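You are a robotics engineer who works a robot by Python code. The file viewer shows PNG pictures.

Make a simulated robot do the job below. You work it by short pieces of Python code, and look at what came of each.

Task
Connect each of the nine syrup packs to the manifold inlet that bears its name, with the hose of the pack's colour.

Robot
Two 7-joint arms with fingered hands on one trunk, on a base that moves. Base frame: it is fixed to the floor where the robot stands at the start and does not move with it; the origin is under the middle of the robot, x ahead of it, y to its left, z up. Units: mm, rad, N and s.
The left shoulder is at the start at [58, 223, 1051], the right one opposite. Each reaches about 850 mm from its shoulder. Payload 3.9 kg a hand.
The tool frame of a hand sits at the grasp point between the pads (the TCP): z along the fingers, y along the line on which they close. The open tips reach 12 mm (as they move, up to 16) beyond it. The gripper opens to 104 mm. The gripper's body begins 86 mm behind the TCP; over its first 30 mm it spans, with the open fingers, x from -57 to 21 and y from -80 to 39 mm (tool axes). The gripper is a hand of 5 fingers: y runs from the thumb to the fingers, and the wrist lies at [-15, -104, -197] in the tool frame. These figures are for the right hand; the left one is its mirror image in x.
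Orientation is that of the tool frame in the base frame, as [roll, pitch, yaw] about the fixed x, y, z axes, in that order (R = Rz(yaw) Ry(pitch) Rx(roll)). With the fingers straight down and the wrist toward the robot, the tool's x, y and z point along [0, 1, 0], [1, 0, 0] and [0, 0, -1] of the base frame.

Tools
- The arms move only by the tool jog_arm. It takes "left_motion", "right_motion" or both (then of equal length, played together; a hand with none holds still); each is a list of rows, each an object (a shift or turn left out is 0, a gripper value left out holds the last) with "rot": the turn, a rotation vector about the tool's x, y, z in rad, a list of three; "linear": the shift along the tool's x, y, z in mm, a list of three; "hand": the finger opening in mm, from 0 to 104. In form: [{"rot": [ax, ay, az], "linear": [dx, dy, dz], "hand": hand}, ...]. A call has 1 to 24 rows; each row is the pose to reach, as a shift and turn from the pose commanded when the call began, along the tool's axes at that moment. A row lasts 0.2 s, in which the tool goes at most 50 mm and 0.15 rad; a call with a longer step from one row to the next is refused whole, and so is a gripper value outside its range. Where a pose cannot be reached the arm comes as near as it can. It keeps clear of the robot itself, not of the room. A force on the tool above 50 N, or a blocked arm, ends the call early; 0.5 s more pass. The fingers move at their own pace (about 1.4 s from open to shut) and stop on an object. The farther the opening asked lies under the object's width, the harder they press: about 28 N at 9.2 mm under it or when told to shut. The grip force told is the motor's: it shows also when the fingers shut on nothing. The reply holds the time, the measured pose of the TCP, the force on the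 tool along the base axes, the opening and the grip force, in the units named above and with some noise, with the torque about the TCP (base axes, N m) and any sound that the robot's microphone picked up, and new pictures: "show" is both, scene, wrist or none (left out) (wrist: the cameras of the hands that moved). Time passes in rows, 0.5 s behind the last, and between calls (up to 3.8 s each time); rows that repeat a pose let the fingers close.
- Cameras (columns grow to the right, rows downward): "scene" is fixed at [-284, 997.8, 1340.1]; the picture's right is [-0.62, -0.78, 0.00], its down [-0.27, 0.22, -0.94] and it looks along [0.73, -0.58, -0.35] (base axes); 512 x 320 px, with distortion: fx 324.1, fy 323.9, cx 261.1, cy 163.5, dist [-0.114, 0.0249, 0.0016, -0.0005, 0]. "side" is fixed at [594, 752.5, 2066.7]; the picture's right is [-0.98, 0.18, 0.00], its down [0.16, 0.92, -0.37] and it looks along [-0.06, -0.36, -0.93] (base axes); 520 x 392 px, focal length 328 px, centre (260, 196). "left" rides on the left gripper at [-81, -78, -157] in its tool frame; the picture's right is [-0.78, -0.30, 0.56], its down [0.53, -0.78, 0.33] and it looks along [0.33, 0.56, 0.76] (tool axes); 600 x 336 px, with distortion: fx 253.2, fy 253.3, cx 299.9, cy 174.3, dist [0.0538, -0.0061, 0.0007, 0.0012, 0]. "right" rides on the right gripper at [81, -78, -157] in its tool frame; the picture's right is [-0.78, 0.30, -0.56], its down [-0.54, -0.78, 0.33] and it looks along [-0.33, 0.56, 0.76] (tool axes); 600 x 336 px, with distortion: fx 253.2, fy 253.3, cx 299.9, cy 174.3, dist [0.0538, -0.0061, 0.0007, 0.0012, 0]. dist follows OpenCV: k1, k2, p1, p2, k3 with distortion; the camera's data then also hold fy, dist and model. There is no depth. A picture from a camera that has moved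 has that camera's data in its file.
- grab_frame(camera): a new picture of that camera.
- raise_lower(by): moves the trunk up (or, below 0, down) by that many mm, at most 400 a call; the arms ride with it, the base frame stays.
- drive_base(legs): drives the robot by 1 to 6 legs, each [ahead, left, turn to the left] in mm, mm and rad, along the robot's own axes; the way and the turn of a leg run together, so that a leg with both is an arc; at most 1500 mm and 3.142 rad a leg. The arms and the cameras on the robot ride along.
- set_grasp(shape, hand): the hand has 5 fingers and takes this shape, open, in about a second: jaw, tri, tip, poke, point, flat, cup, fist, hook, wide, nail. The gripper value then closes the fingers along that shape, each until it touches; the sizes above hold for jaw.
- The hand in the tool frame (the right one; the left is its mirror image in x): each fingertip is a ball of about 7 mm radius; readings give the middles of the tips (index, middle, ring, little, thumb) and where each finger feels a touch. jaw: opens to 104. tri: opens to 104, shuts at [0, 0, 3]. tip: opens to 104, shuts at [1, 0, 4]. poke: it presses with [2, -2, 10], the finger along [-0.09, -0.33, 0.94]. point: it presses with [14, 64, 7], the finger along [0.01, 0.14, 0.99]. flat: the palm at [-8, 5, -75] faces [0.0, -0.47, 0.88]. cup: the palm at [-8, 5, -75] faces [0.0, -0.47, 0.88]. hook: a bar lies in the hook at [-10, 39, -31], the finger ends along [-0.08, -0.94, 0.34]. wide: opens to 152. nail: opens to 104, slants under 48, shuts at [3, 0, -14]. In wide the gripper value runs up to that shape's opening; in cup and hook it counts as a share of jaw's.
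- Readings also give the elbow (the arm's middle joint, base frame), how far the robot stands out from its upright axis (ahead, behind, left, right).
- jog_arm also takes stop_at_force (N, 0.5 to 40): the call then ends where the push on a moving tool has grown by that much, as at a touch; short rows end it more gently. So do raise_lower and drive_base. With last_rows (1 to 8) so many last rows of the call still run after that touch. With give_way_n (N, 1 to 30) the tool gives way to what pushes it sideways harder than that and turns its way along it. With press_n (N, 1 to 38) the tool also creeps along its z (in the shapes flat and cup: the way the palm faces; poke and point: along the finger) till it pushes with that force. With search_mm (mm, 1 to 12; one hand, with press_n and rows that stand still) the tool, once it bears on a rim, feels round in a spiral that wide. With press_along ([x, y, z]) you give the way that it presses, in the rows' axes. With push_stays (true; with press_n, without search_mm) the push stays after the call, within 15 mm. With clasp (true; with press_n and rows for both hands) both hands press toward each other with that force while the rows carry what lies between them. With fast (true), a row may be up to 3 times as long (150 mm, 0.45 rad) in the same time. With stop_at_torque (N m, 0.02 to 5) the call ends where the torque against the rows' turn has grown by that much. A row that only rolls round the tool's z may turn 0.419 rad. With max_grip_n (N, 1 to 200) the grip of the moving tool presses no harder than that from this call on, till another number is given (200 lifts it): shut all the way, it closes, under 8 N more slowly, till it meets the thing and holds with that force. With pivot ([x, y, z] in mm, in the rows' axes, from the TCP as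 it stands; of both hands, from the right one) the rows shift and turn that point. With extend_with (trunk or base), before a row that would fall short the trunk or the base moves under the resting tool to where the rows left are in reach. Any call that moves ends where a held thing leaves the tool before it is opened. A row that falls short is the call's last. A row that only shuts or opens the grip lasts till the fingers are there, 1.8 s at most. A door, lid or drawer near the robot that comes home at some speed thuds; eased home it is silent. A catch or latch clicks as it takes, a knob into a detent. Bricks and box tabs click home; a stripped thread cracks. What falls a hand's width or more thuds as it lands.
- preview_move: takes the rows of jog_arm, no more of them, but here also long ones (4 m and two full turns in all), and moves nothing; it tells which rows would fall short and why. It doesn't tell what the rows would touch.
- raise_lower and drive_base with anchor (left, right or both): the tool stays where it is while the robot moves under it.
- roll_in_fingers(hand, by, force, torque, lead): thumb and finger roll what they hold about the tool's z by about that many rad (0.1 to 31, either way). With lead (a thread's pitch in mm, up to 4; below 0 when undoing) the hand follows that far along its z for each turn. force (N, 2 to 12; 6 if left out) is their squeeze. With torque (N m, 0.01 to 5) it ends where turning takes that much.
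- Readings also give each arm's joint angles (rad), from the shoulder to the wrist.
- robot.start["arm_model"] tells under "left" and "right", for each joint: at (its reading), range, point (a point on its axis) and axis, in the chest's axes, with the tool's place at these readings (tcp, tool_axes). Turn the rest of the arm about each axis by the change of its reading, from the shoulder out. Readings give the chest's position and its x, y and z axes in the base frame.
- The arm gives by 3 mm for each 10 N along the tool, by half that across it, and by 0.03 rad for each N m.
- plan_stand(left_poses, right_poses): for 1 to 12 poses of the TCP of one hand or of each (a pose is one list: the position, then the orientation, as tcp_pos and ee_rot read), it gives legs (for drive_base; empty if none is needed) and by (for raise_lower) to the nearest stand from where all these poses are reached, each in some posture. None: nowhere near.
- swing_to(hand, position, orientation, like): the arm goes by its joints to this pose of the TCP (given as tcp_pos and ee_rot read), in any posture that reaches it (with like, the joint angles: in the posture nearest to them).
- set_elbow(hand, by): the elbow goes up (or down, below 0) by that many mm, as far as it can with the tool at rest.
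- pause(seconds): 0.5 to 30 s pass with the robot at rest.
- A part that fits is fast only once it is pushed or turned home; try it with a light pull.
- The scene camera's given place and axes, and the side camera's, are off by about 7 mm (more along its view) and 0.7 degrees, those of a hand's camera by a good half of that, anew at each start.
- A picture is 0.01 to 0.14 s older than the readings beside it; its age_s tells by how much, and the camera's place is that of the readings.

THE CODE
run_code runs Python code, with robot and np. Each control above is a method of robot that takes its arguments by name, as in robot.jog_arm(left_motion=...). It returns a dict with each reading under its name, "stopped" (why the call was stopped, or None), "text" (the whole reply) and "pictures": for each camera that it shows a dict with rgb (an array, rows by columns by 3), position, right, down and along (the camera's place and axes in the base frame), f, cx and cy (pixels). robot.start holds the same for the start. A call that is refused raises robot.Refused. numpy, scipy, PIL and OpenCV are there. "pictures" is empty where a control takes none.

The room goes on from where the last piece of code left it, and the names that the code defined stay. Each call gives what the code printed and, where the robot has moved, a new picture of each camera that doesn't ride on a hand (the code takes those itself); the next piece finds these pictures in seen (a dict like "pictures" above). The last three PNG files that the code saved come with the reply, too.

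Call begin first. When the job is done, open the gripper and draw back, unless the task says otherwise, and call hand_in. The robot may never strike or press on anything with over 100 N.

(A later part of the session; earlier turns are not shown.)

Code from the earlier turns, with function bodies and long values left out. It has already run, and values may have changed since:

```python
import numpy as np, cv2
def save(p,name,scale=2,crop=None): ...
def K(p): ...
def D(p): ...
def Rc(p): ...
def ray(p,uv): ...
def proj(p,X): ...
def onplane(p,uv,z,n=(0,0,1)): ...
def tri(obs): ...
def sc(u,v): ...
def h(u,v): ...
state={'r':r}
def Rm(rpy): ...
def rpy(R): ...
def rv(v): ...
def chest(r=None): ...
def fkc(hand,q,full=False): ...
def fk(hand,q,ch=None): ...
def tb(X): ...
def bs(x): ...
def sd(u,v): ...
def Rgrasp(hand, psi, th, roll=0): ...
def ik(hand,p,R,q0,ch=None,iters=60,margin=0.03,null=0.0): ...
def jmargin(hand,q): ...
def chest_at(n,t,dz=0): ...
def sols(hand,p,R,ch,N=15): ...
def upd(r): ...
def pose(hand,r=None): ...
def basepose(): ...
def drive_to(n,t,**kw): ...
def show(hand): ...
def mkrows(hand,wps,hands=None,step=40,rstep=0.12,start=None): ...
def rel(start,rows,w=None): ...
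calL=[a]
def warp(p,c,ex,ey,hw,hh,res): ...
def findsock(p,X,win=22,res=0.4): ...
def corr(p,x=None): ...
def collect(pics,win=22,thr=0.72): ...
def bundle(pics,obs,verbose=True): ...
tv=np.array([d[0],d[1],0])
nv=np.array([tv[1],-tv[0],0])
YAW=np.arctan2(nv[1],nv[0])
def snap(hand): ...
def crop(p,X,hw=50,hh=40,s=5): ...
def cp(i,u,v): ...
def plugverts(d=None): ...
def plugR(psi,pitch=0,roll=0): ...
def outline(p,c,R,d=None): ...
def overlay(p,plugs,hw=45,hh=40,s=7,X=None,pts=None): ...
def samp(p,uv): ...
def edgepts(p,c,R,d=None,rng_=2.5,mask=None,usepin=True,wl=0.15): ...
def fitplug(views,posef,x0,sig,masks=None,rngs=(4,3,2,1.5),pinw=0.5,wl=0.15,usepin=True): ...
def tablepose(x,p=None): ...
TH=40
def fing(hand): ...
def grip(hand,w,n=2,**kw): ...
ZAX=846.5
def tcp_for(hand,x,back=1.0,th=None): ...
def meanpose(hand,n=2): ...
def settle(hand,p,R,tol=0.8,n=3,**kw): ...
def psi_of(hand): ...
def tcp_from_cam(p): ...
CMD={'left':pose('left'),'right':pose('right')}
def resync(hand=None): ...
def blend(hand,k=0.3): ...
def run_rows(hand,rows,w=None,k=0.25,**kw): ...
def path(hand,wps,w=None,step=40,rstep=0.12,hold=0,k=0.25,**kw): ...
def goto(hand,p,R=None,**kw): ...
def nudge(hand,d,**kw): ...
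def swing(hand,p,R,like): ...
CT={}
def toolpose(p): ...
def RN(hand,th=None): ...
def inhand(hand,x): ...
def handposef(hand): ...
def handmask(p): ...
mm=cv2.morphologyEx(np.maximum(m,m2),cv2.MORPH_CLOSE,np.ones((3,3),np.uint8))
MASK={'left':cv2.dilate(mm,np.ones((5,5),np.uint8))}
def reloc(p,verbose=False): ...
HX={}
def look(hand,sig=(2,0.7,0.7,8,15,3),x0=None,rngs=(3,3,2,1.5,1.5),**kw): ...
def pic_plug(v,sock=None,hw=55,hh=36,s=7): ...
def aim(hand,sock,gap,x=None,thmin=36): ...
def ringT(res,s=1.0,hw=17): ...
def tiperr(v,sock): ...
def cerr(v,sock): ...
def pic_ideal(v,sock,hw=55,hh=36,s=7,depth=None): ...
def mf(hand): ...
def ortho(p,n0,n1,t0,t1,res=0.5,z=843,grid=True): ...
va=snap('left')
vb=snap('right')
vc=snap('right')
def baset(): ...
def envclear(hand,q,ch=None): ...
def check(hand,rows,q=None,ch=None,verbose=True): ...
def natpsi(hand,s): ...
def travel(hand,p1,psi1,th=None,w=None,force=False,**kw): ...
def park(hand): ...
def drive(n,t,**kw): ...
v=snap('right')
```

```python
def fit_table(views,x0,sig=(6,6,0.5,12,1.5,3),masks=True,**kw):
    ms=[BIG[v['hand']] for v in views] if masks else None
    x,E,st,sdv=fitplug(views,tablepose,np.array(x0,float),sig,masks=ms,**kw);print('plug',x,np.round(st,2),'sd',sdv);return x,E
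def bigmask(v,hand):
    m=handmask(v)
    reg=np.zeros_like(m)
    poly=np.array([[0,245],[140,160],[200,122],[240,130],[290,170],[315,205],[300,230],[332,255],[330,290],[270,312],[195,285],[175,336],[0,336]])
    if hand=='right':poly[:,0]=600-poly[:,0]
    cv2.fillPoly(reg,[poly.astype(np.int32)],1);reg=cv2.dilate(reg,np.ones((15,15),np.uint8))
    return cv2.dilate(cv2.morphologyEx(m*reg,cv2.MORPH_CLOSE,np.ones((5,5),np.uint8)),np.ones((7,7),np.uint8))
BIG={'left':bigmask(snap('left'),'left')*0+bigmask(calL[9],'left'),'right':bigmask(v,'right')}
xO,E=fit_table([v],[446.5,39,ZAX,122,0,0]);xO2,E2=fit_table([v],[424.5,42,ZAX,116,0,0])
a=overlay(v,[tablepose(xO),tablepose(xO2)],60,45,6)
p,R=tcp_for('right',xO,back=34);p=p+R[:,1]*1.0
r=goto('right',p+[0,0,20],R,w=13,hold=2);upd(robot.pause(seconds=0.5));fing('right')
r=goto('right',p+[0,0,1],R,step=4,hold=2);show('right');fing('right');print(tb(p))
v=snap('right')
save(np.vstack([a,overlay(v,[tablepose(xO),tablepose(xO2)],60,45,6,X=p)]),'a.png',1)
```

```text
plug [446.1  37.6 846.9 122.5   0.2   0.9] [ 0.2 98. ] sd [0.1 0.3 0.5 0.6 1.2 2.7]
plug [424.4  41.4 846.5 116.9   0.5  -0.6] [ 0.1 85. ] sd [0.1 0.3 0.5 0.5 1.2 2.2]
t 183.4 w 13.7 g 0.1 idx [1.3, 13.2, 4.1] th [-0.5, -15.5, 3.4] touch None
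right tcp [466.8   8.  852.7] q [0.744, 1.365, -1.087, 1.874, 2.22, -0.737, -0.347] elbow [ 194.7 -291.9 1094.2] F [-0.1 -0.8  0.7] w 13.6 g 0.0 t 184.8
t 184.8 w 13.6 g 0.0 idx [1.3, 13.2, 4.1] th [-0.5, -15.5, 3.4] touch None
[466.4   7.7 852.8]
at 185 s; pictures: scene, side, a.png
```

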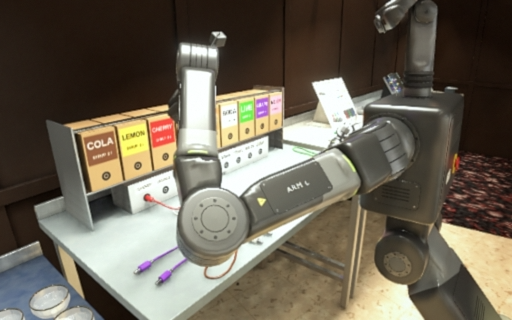

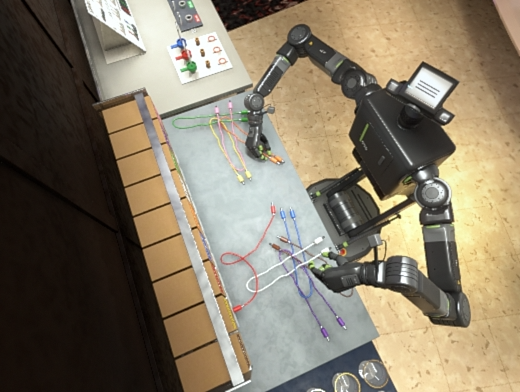

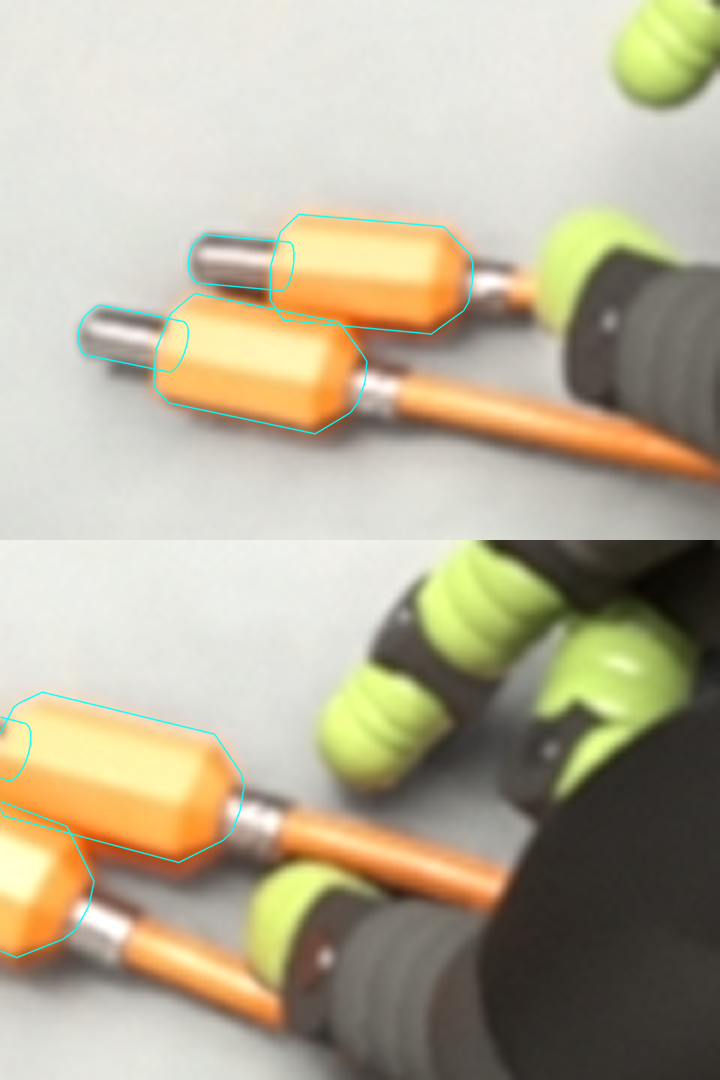

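```python
r=grip('right',0,2,max_grip_n=7);fing('right')
p0,R0=CMD['right']
r=goto('right',p0+bs([15,3,3]),R0,step=5)
r=goto('right',p0+bs([42,6,2]),Rgrasp('right',108,TH),step=7,rstep=0.06,hold=1);fing('right')
v=snap('right')
r=grip('right',18,2,max_grip_n=200);fing('right')
r=nudge('right',[0,0,65],step=15,hold=1)
v2_=snap('right')
save(np.hstack([ortho(v,380,540,-40,110,0.25,z=ZAX),ortho(v2_,380,540,-40,110,0.25,z=ZAX)]),'a.png',1)
```

```text
t 186.2 w 0.0 g 7.2 idx [2.3, 5.7, 4.5] th [-0.1, -8.9, 5.0] touch None
t 189.6 w 0.0 g 6.9 idx [3.9, 3.4, 4.2] th [0.8, -6.5, 5.1] touch None
t 191.3 w 17.5 g 0.1 idx [-0.6, 16.5, 3.8] th [0.0, -16.6, 3.1] touch None
at 193 s; pictures: scene, side, a.png
```

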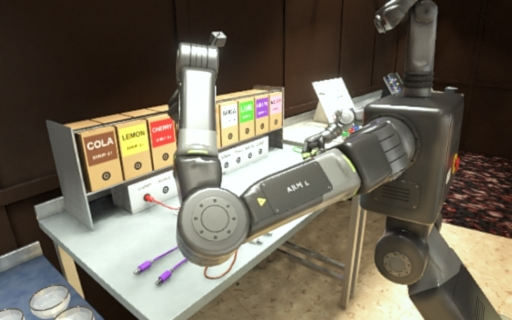

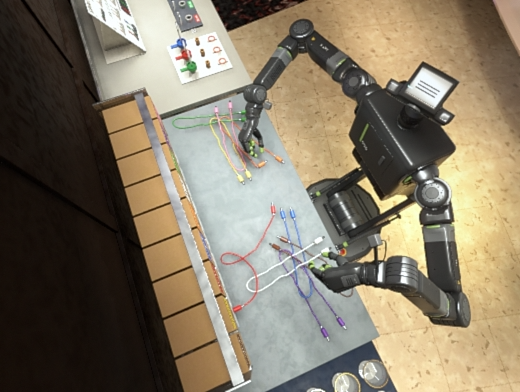

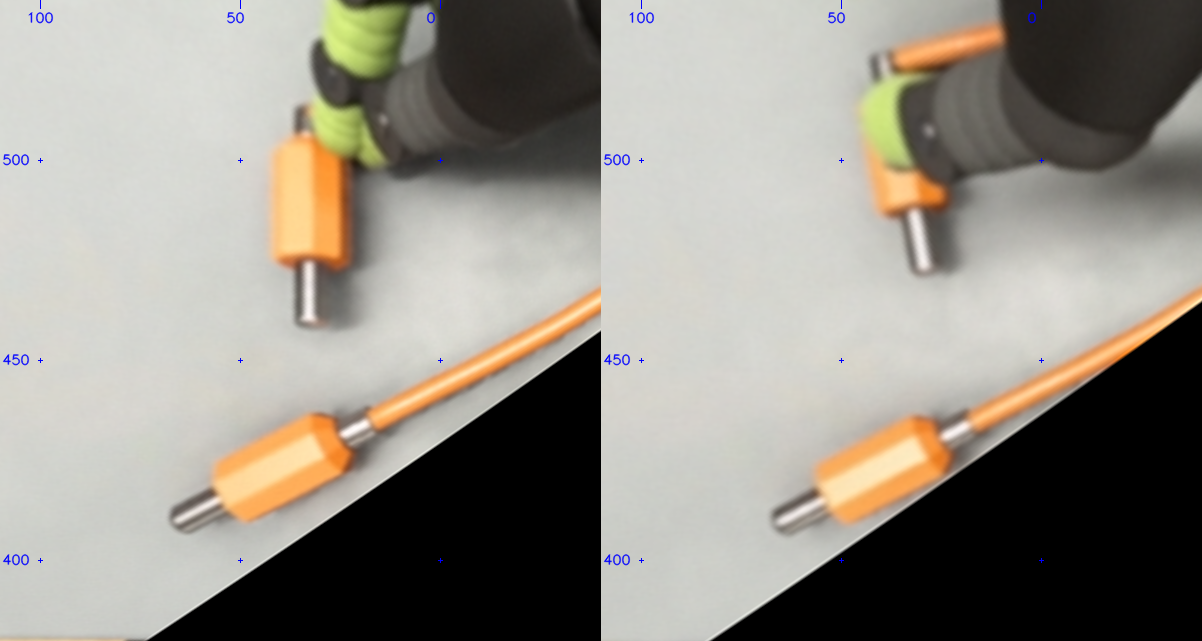

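```python
def hover(hand,x,w=26,dz=55,back=30,th=None):
    p,R=tcp_for(hand,x,back=back,th=th);p=p+[0,0,dz]
    cur=CMD[hand][0];far=np.linalg.norm((p-cur)[:2])
    if far>60:
        zs=max(950,p[2])
        if cur[2]<zs-5: goto(hand,[cur[0],cur[1],zs],step=30)
        travel(hand,np.array([p[0],p[1],zs]),x[3],w=w,th=th)
    travel(hand,p,x[3],w=w,hold=2,step=25,th=th);show(hand)
    return snap(hand)
xO=np.array([503,35,ZAX,190,0,0])
v=hover('right',xO)
xO,E=fit_table([v],xO)
save(np.hstack([overlay(v,[tablepose(xO)],60,50,6),ortho(v,440,560,-30,90,0.2,z=ZAX)[:600]]),'a.png',1)
```

```text
right tcp [533.4  40.2 908.9] q [1.267, 0.586, -1.197, 1.023, 2.077, -1.936, -0.946] elbow [ 397.7 -140.1 1061.8] F [-0.5  0.7  0.3] w 24.6 g 0.1 t 196.5
plug [500.2  32.7 846.5 191.6  -0.   -0.8] [ 0.1 66. ] sd [0.3 0.2 0.5 0.7 1.3 2.6]
at 196 s; pictures: scene, side, a.png
```

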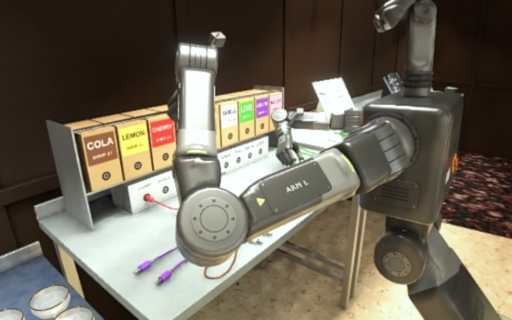

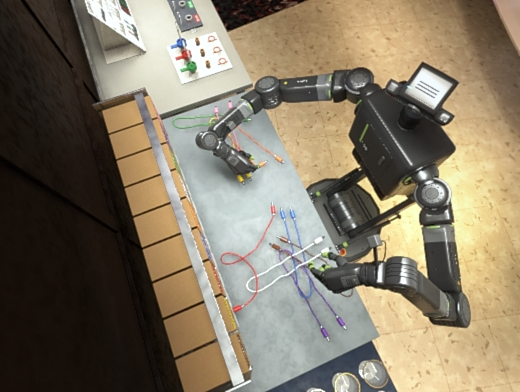

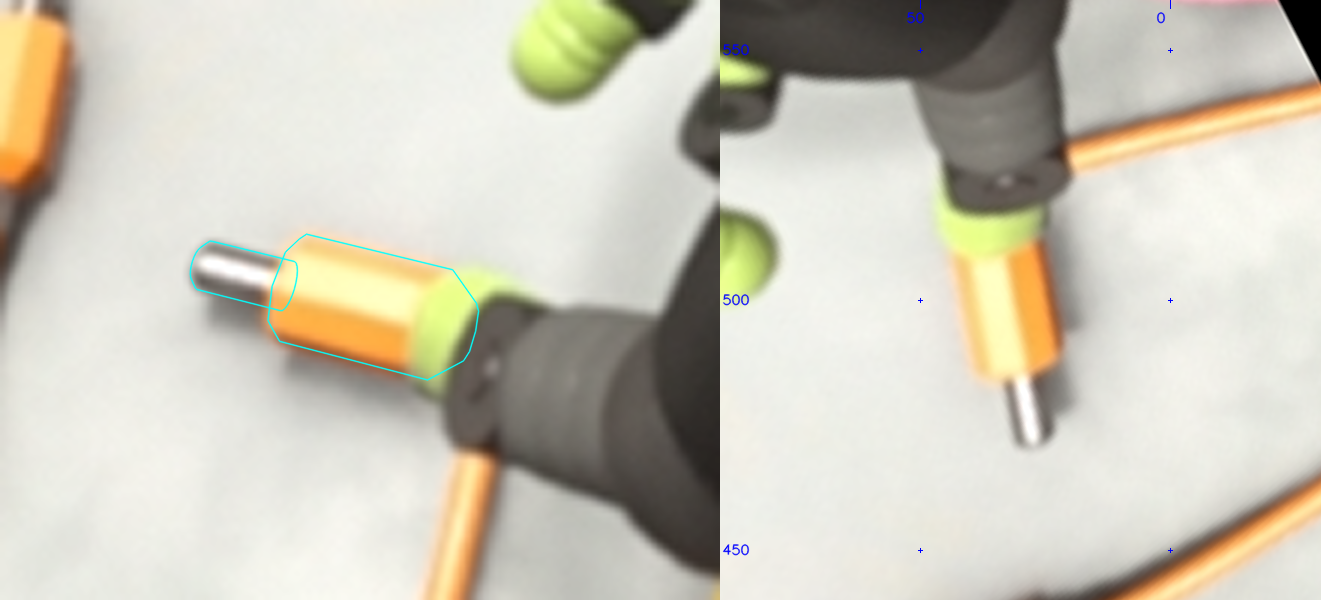

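```python
def straddle(hand,x,back=1.5,th=None,w=None,wl=0.15,dz=0):
    p,R=tcp_for(hand,x,back=back,th=th);p=p+[0,0,dz]
    goto(hand,p+[0,0,24],R,step=15,w=w,hold=1)
    r=goto(hand,p+[0,0,9],R,step=5,hold=1,stop_at_force=4)
    v=snap(hand);x2,E=fit_table([v],x,sig=(3,3,0.3,5,1,2),wl=wl)
    tp,tR=toolpose(v);p2,R2=tcp_for(hand,x2,back=back,th=th);p2=p2+[0,0,dz]
    zest=(tp[2]+pose(hand)[0][2]+CMD[hand][0][2])/3
    d=p2-tp;d[2]=p2[2]-zest;print('corr',tb(d))
    if np.linalg.norm(d[:2])>7 or r.get('stopped'): print('!! large correction or stop');return x2,v,False
    r=goto(hand,CMD[hand][0]+d,R2,step=3,hold=2,k=0,stop_at_force=4);show(hand);fing(hand)
    v=snap(hand);return x2,v,not r.get('stopped')
xO,v,ok=straddle('right',xO)
save(overlay(v,[tablepose(xO)],70,55,6),'a.png',1)
```

```text
plug [500.9  34.5 846.5 192.6  -0.2  -0.5] [ 0.1 77. ] sd [0.2 0.1 0.3 0.5 0.9 1.9]
corr [ 0.7  0.3 -8.6]
STOPPED: stopped in row 5 (right hand): the force on the tool changed by as much as was asked; the commanded pose now lies on the row's line, as far along as the tool got
right tcp [503.7  34.8 854.1] q [1.148, 0.632, -1.199, 1.114, 2.028, -1.871, -1.025] elbow [ 379.1 -152.3 1034.1] F [-0.2 -0.9  1.7] w 25.6 g 0.0 t 200.5
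t 200.5 w 25.6 g 0.0 idx [0.3, 19.9, 4.1] th [0.1, -21.6, 4.2] touch [None, None, None, [-52.7, 15.4, -44.8], None]
at 201 s; pictures: scene, side, a.png
```

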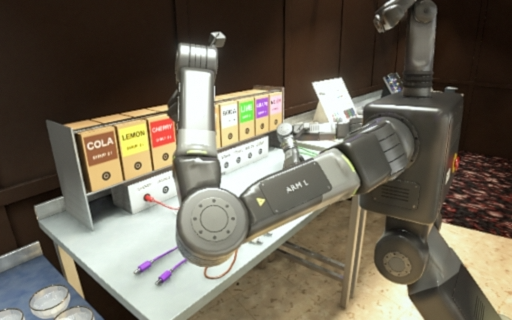

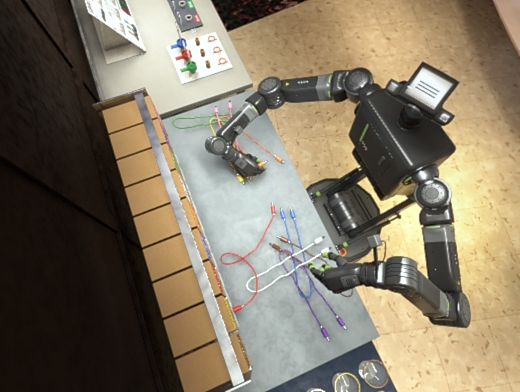

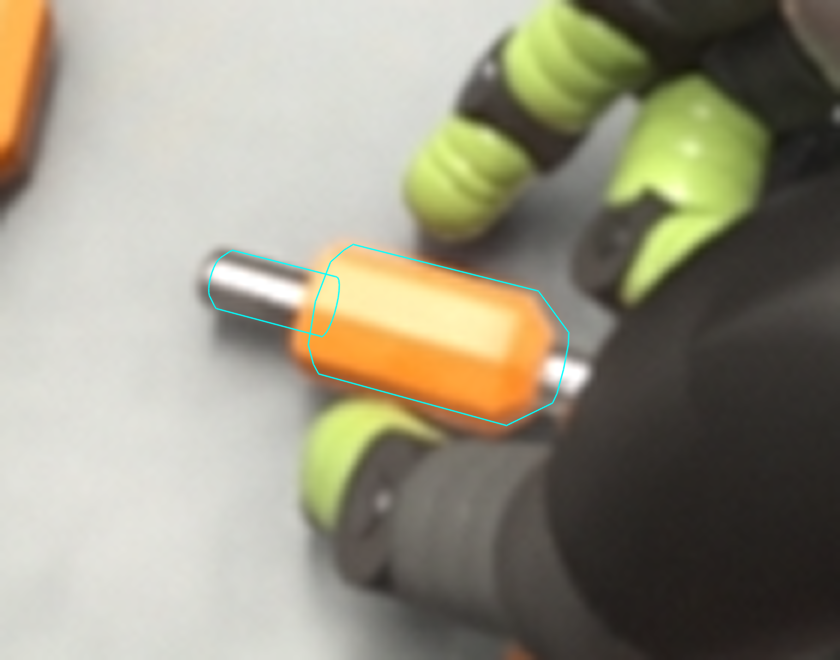

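```python
p,R=tcp_for('right',xO,back=1.5,th=37);cur=CMD['right'][0]
r=goto('right',np.array([cur[0],cur[1],852.5])+bs([-1,0,0]),R,step=1,hold=2,k=0);show('right');fing('right')
r=grip('right',0,2);fing('right')
upd(robot.pause(seconds=1));fing('right');show('right')
va=snap('right')
r=nudge('right',[0,0,-1.5],hold=3);fing('right');show('right')
r=nudge('right',[0,0,35],step=8,hold=2);fing('right');show('right')
vb=snap('right')
save(np.hstack([va['rgb'][150:300,220:370],vb['rgb'][150:300,220:370]]),'a.png',5)
```

```text
right tcp [502.7  34.  851.5] q [1.143, 0.654, -1.194, 1.166, 2.007, -1.838, -1.019] elbow [ 376.  -156.3 1036.5] F [0.6 0.5 1.3] w 25.9 g 0.1 t 201.7
t 201.7 w 25.9 g 0.1 idx [0.3, 19.9, 4.1] th [1.4, -20.5, 3.1] touch [None, None, None, None, [-4.6, -23.0, 12.5]]
t 203.5 w 12.2 g 13.3 idx [1.6, 11.4, 3.8] th [0.9, -14.1, 2.9] touch [[0.9, 8.3, 3.9], None, None, None, [1.4, -9.0, 2.3]]
t 204.6 w 12.4 g 12.8 idx [1.6, 11.4, 3.8] th [1.2, -14.0, 2.0] touch [[1.6, 7.7, 3.6], None, None, None, [1.6, -9.2, 2.6]]
right tcp [502.6  33.9 851.1] q [1.141, 0.654, -1.194, 1.164, 2.009, -1.838, -1.021] elbow [ 376.  -156.3 1036.5] F [ 0.3 -0.2  0. ] w 12.4 g 12.8 t 204.6
t 205.8 w 12.5 g 12.8 idx [0.9, 10.3, 4.3] th [0.7, -14.0, 3.0] touch [[-0.1, 7.9, 3.4], None, None, None, [1.1, -8.8, 3.3]]
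right tcp [502.7  35.3 851. ] q [1.141, 0.653, -1.194, 1.162, 2.007, -1.838, -1.023] elbow [ 376.  -156.3 1036.5] F [ 1.  -0.   1.6] w 12.5 g 12.8 t 205.8
t 207.6 w 12.9 g 12.4 idx [1.0, 12.0, 4.6] th [0.7, -14.0, 3.0] touch [[1.3, 8.1, 4.4], None, None, None, [1.5, -8.5, 3.2]]
right tcp [504.3  34.  886. ] q [1.18, 0.677, -1.162, 1.216, 2.04, -1.876, -0.953] elbow [ 375.2 -164.4 1046.2] F [ 0.6  0.4 -0.2] w 12.9 g 12.4 t 207.6
at 208 s; pictures: scene, side, a.png
```

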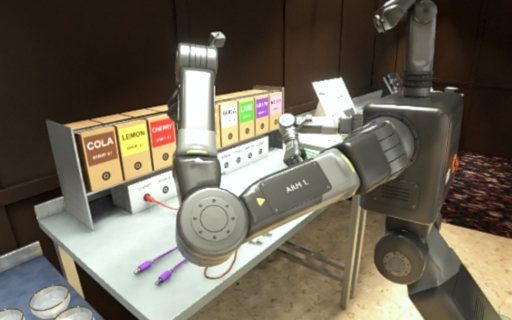

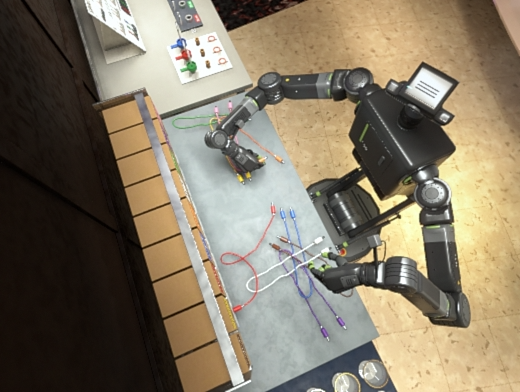

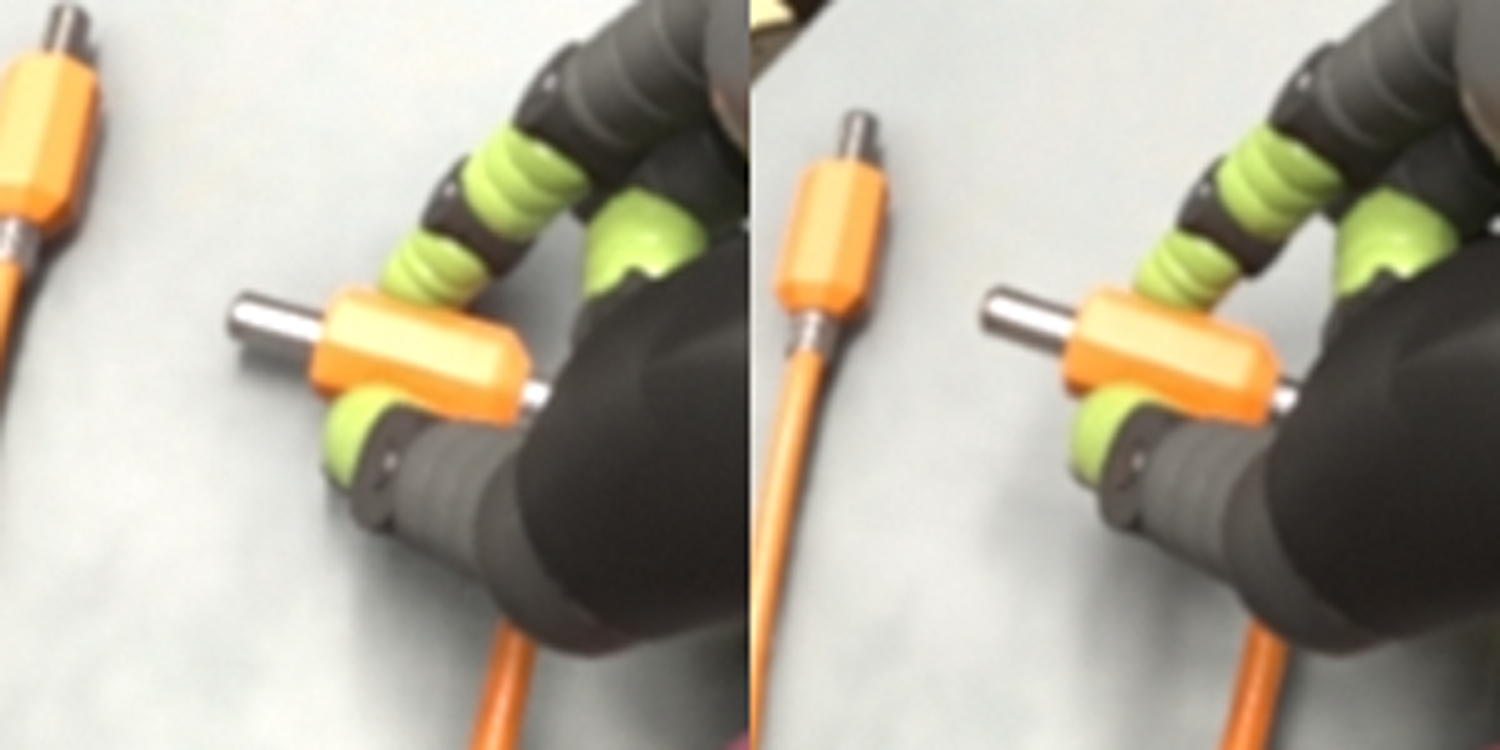

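```python
m=handmask(vb);reg=np.zeros_like(m);reg[226:,275:]=1
MASK['right']=cv2.dilate(cv2.morphologyEx(m*reg,cv2.MORPH_CLOSE,np.ones((3,3),np.uint8)),np.ones((7,7),np.uint8))
MASK['left']=cv2.dilate(mm,np.ones((7,7),np.uint8))
HX['right']=np.array([0,0,0,0,3.,0])
v=look('right',sig=(4,1,1,6,2,2));a=pic_plug(v)
r=travel('right',bs([530,70,925]),110,step=20);
r=travel('right',bs([610,210,930]),50,step=20,hold=1);show('right')
v=look('right');save(np.vstack([a,pic_plug(v)]),'a.png',1)
def overview(name='o.png',res=0.9):
    s=robot.grab_frame(camera='side')['pictures']['side'];save(ortho(s,360,840,-380,820,res),name,1);return s
s=overview()
```

```text
inhand [-0.9  0.9 -0.8 -2.3  3.  -0.3] fit [ 0.1 92. ] sd [0.3 0.4 0.8 0.7 1.4 1.9] | tip [473.   28.  882.9] yaw -169.6 pitch 0.2
right tcp [609.3 209.4 928.6] q [0.988, 0.497, -1.155, 2.079, 0.216, -1.628, 2.161] elbow [ 374.  -113.2  986.1] F [0.7 0.3 0.1] w 11.7 g 13.2 t 213.6
reloc ['pTONIC', 'pORANGE', 'mCOLA', 'mLIME', 'mLEMON', 'mGRAPE', 'mTONIC'] [ 0.2 -0.   1.   0.4 -0.2 -0. ] res 0.08418520214948444
inhand [-0.4  1.4 -1.1 -2.   3.7 -0.9] fit [ 0.1 92. ] sd [0.2 0.3 0.6 0.9 1.9 2.8] | tip [629.9 234.3 928. ] yaw 48.2 pitch 3.5
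at 215 s; pictures: scene, side, a.png, o.png
```

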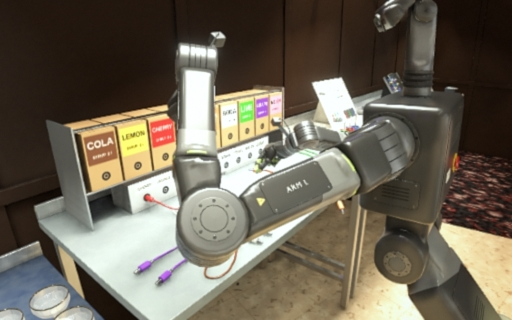

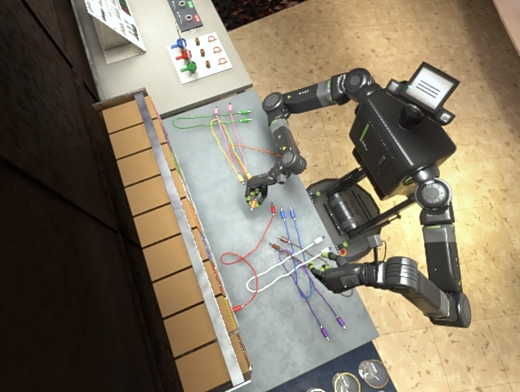

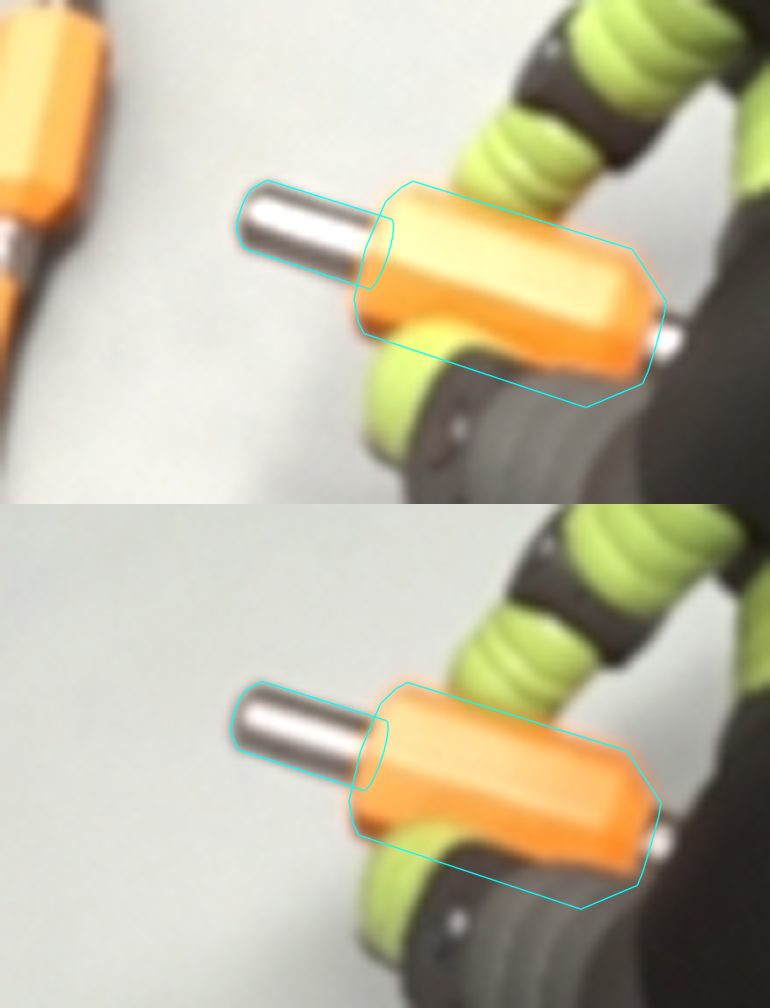

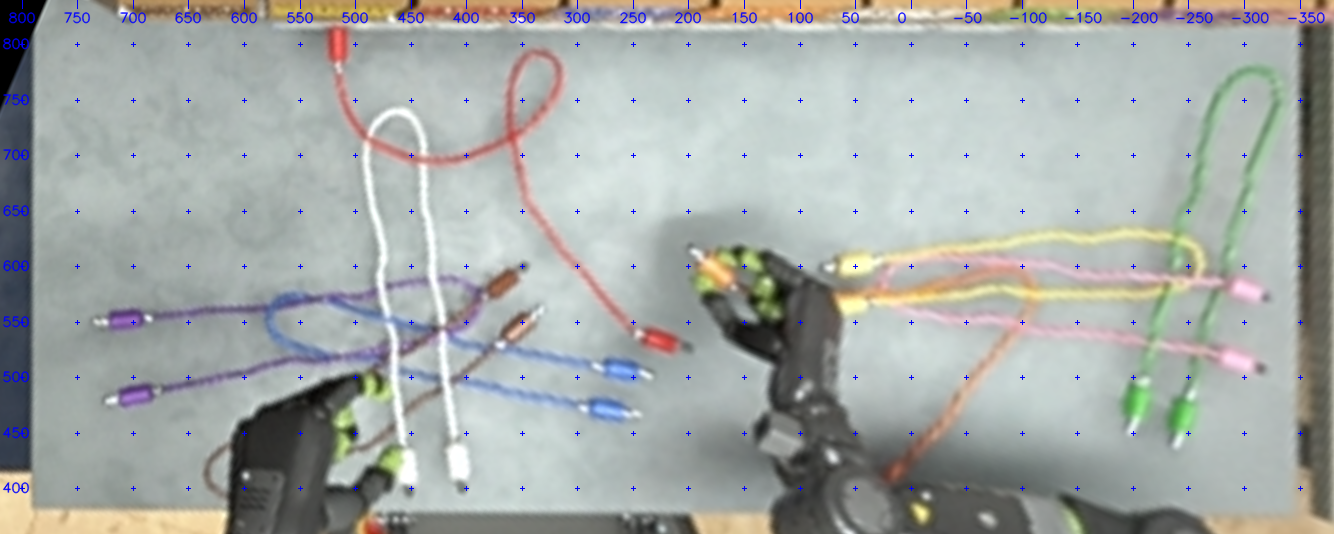

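```python
s1=robot.grab_frame(camera='scene')['pictures']['scene']
save(s1,'a.png',8,(280,150,400,250));save(s,'b.png',8,(220,110,340,220))
vl=snap('left');save(vl,'c.png')
```

```text
at 217 s; pictures: a.png, b.png, c.png
```

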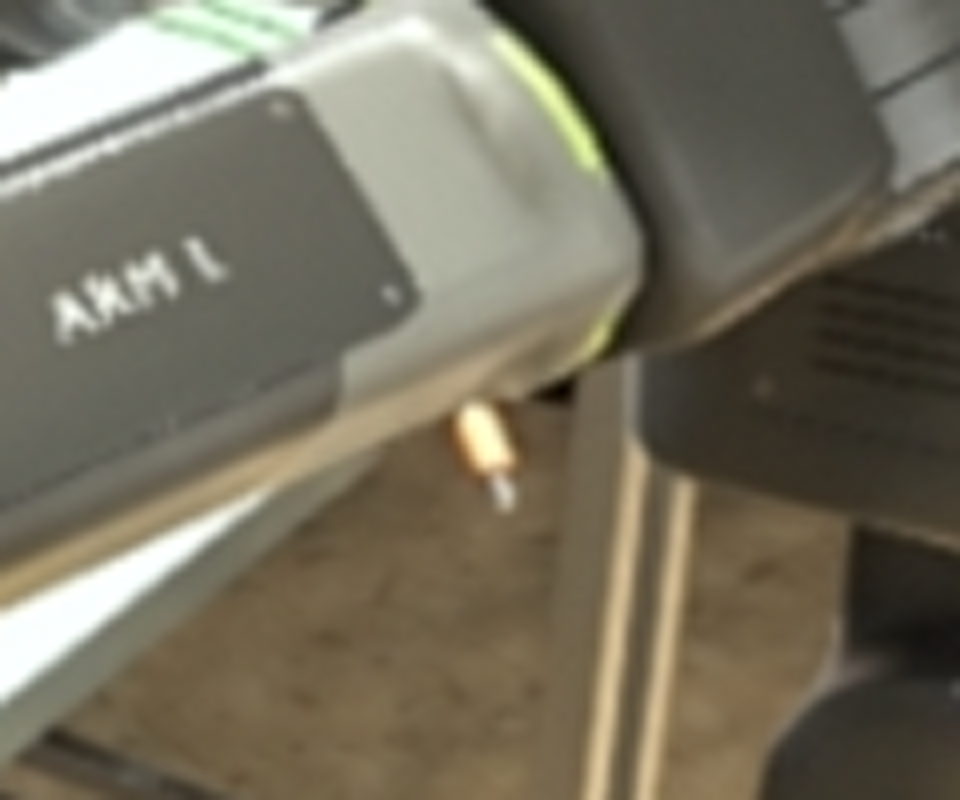

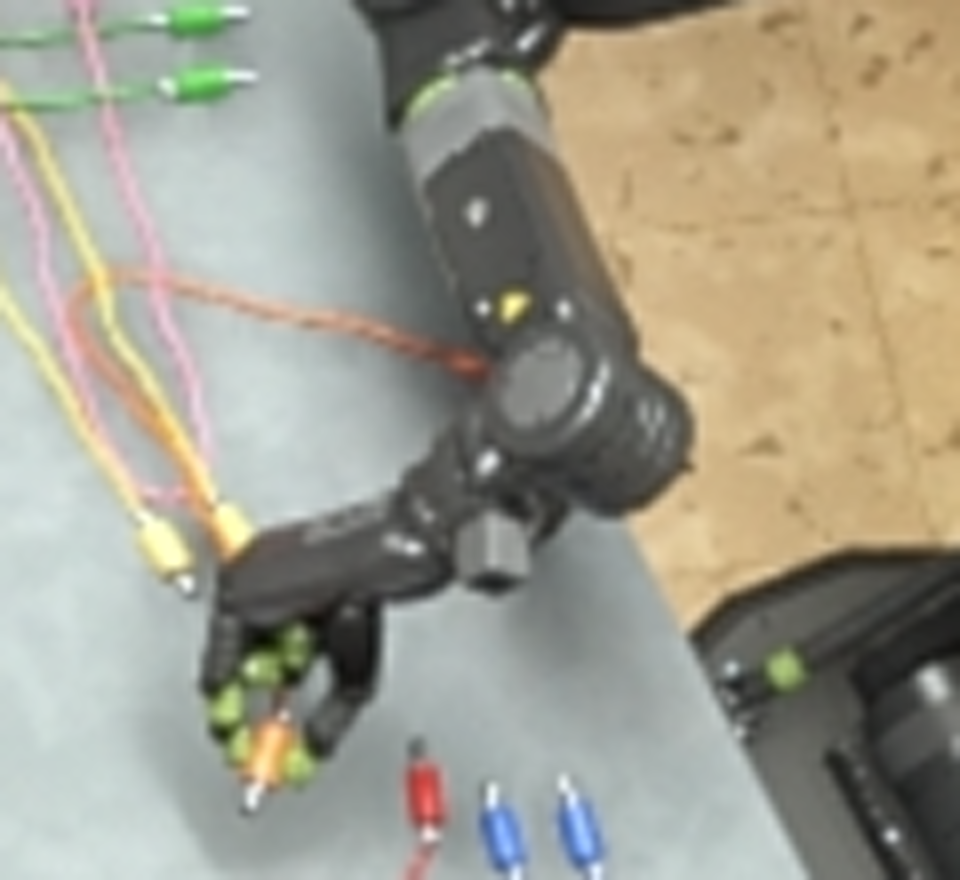

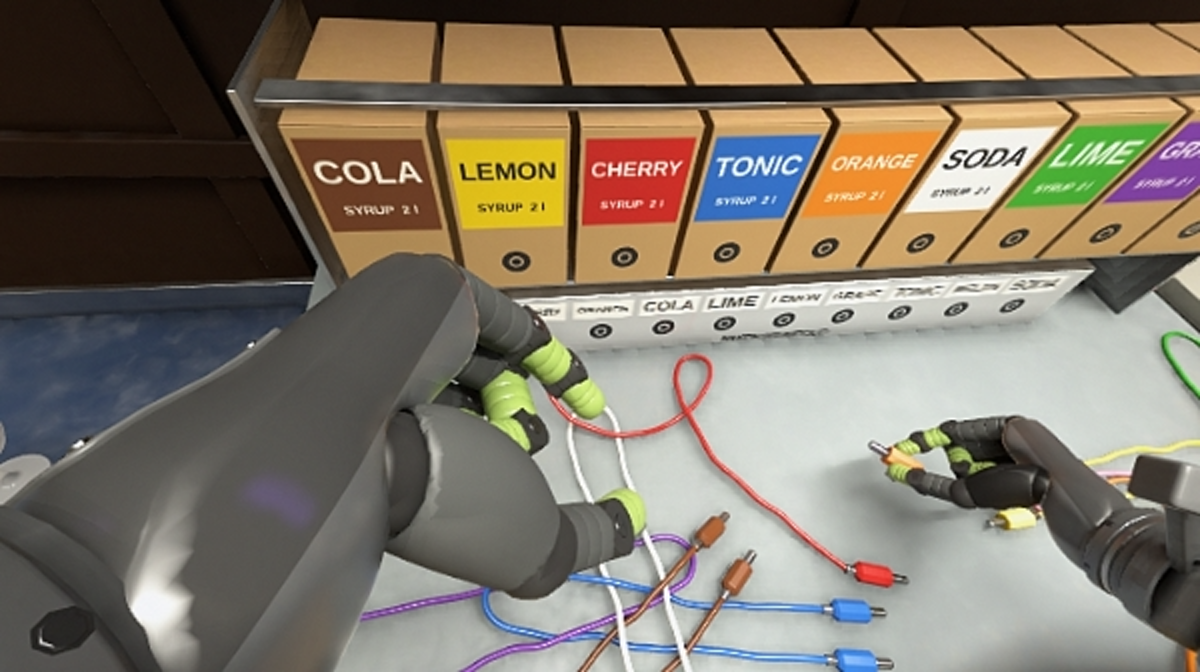

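```python
r=travel('right',bs([720,200,925]),20,step=15,hold=1);show('right')
s=overview('a.png')
r=drive(110,380,stop_at_force=6);show('right')
s=overview('b.png')
```

```text
right tcp [721.3 200.9 923.9] q [1.101, 0.176, -1.126, 1.499, 0.07, -1.798, 2.367] elbow [ 417.8  -10.6 1002.4] F [ 0.3 -0.2 -0.4] w 11.7 g 12.4 t 219.0
base [112.2 379.1   0. ] 0.59
right tcp [731.  331.6 923.3] q [1.1, 0.178, -1.126, 1.497, 0.07, -1.796, 2.365] elbow [423.2 119.9 998.7] F [ 0.7 -0.8  0.1] w 11.7 g 12.7 t 223.2
at 224 s; pictures: scene, side, a.png, b.png
```

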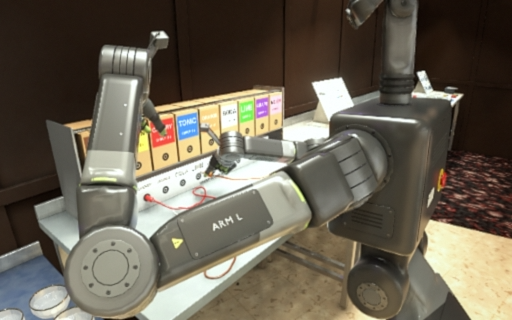

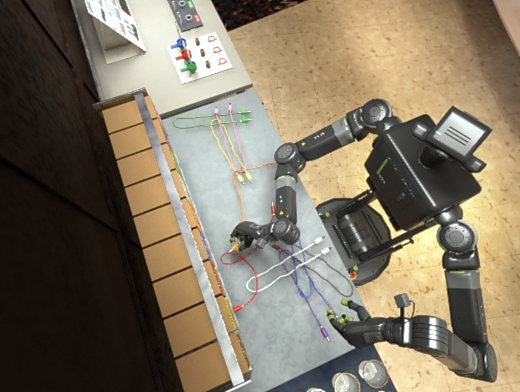

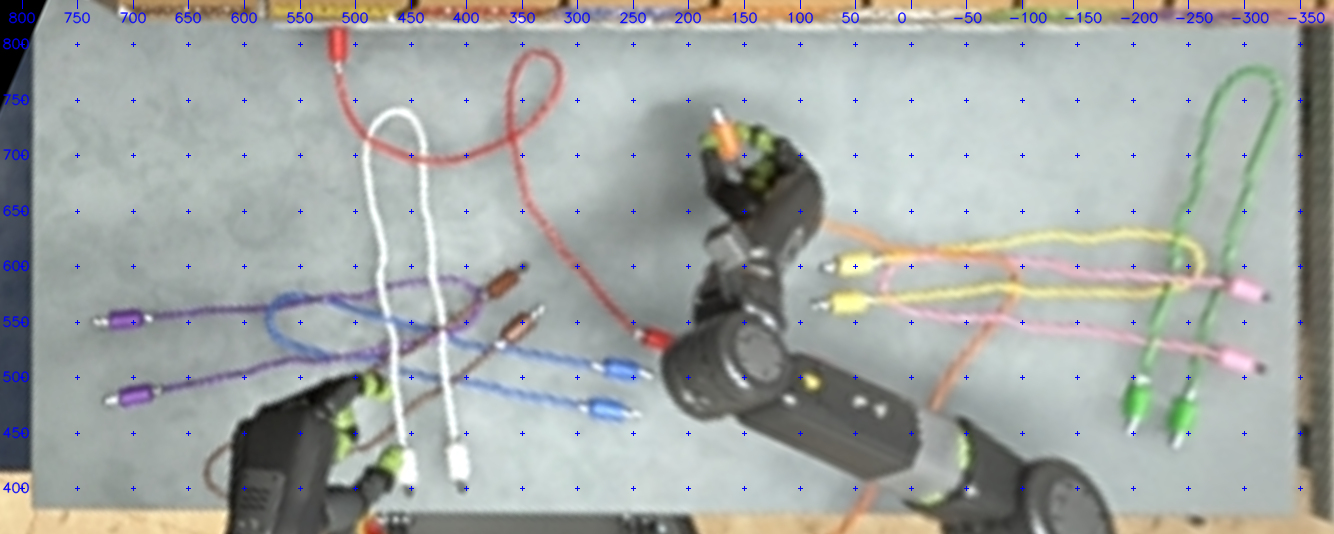

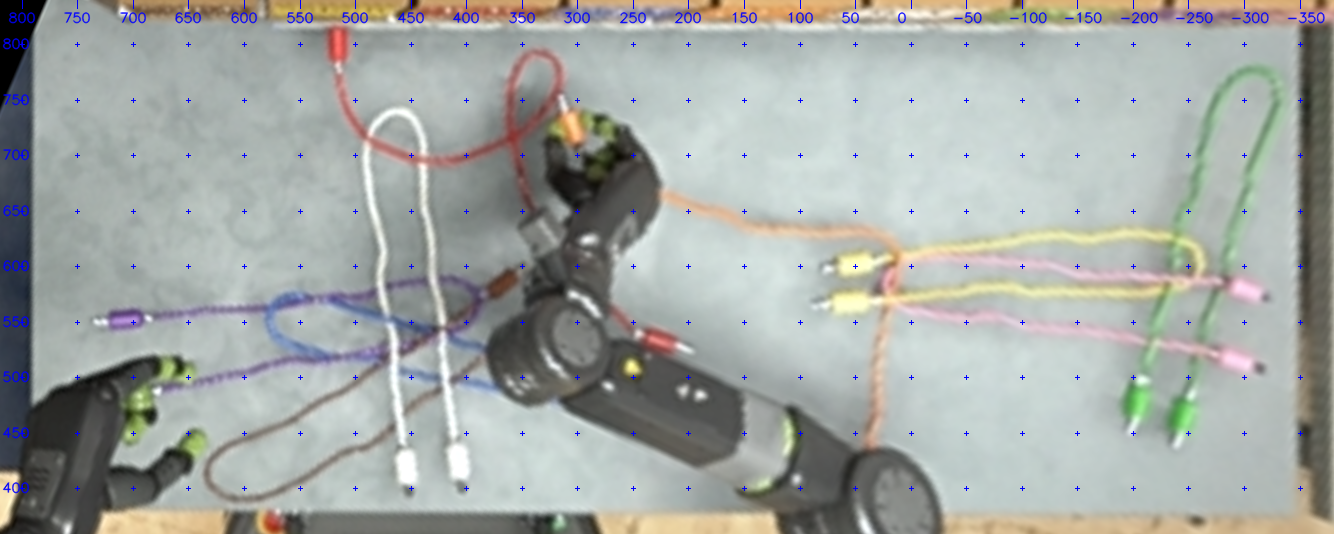

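```python
r=drive(115,505,stop_at_force=6);show('right')
r=travel('right',bs([755,454,905]),0,step=15,hold=1);show('right')
v=look('right');save(pic_plug(v,'mORANGE'),'b.png',1)
s=overview('a.png')
```

```text
base [117.7 504.6   0. ] 0.42
right tcp [732.6 458.5 924.2] q [1.1, 0.178, -1.126, 1.497, 0.07, -1.794, 2.365] elbow [427.3 246.1 997.9] F [-0.7 -1.5 -0.4] w 11.7 g 12.6 t 231.0
right tcp [755.8 450.9 904.2] q [1.152, -0.028, -1.121, 1.103, 0.014, -1.878, 2.574] elbow [ 434.5  310.7 1012. ] F [-1.  -0.5 -0.8] w 12.3 g 12.6 t 232.2
reloc ['pCHERRY', 'mORANGE', 'mCOLA', 'mLIME', 'mLEMON'] [-0.6 -0.3  1.1 -0.2  1.4 -1.1] res 0.15028073084477
inhand [-0.8  1.2 -1.4  8.5 24.9 -0. ] fit [ 0.2 78. ] sd [0.2 0.3 0.6 1.5 2.6 2.8] | tip [783.5 455.4 913.7] yaw 8.1 pitch 25.0
at 232 s; pictures: scene, side, b.png, a.png
```

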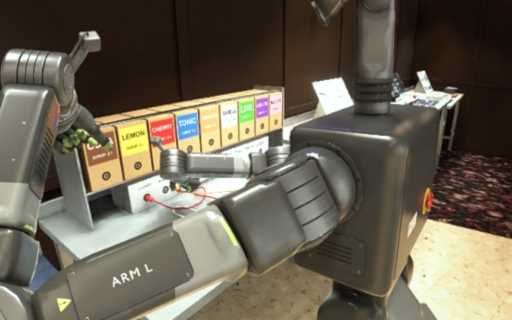

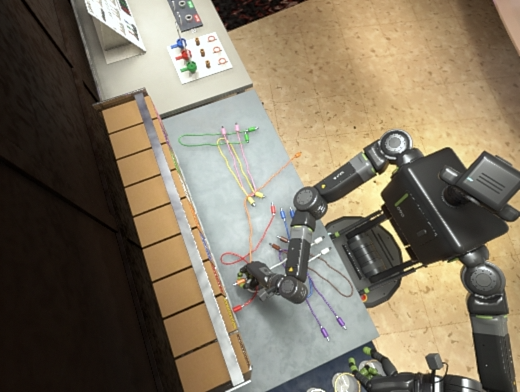

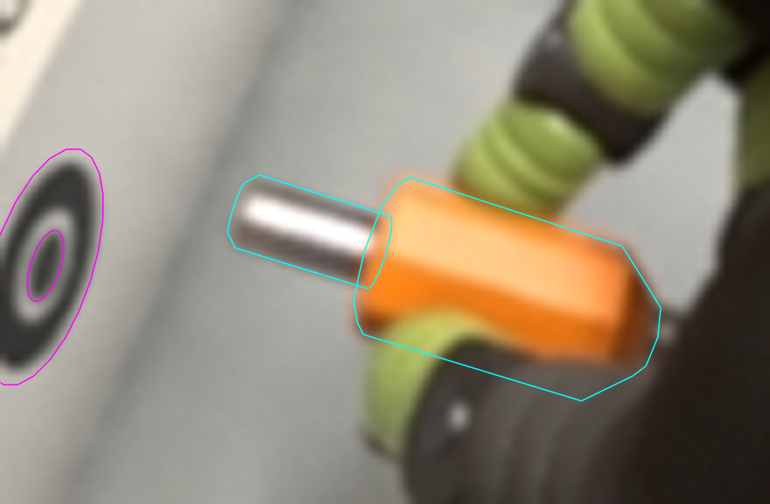

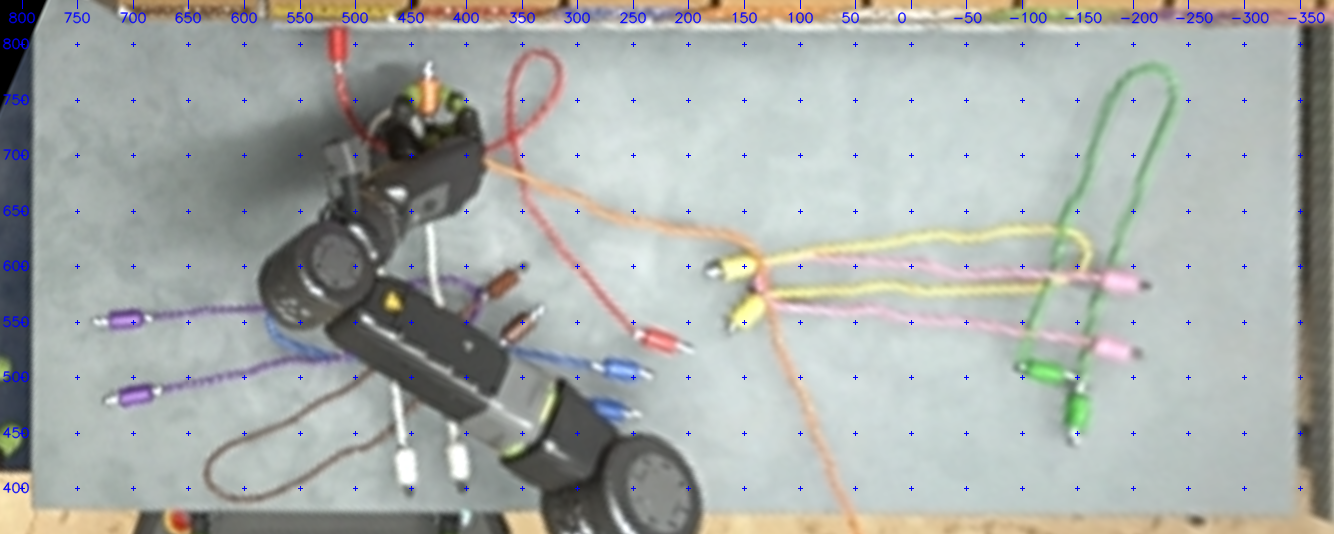

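```python
def level(hand,n,t,psi=0,th=43,z=852.3):
    p=bs([n,t,z]);R=Rgrasp(hand,psi,th)
    goto(hand,p+[0,0,22],R,step=12)
    r=goto(hand,p,R,step=2.5,hold=2,stop_at_force=5);show(hand);fing(hand)
    x0=HX[hand].copy();x0[4]=TH-th;x0[3]=x0[3]*0.5
    return look(hand,x0=x0,sig=(2,.7,.7,8,4,3),rngs=(4,3,3,2,1.5))
v=level('right',762,432);a=pic_plug(v)
r=nudge('right',[0,8,30],step=6,hold=1)
v=look('right');save(np.vstack([a,pic_plug(v,'mORANGE')]),'a.png',1)
```

```text
right tcp [762.4 431.3 853.3] q [1.077, 0.014, -1.166, 1.068, -0.031, -1.754, 2.658] elbow [423.1 301.1 990. ] F [0.9 0.3 3.8] w 10.5 g 28.0 t 236.4
t 236.4 w 10.5 g 28.0 idx [1.0, 12.0, 4.6] th [-0.1, -13.7, 2.7] touch [[-0.2, 8.1, 3.3], None, None, None, [1.0, -9.4, 3.2]]
reloc ['mORANGE', 'mCOLA', 'mLIME', 'mLEMON'] [-0.8 -1.2  0.7 -1.8 -0.6  0.2] res 0.07642305762300339
inhand [-1.2  0.4 -1.   3.5 -1.7 -0.1] fit [ 0.1 53. ] sd [0.2 0.3 0.6 1.4 2.6 2.8] | tip [792.8 434.1 852. ] yaw 3.5 pitch 1.3
reloc ['pCHERRY', 'mORANGE', 'mCOLA', 'mLIME', 'mLEMON', 'mGRAPE'] [ 0.3 -0.7  0.8 -1.  -0.2 -1.7] res 0.05396642280351216
inhand [-2.   0.9 -1.5  7.8  0.4 -0.7] fit [ 0.1 75. ] sd [0.2 0.3 0.6 1.4 3.  2.9] | tip [791.6 444.2 880.7] yaw 7.7 pitch 3.1
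at 239 s; pictures: scene, side, a.png
```

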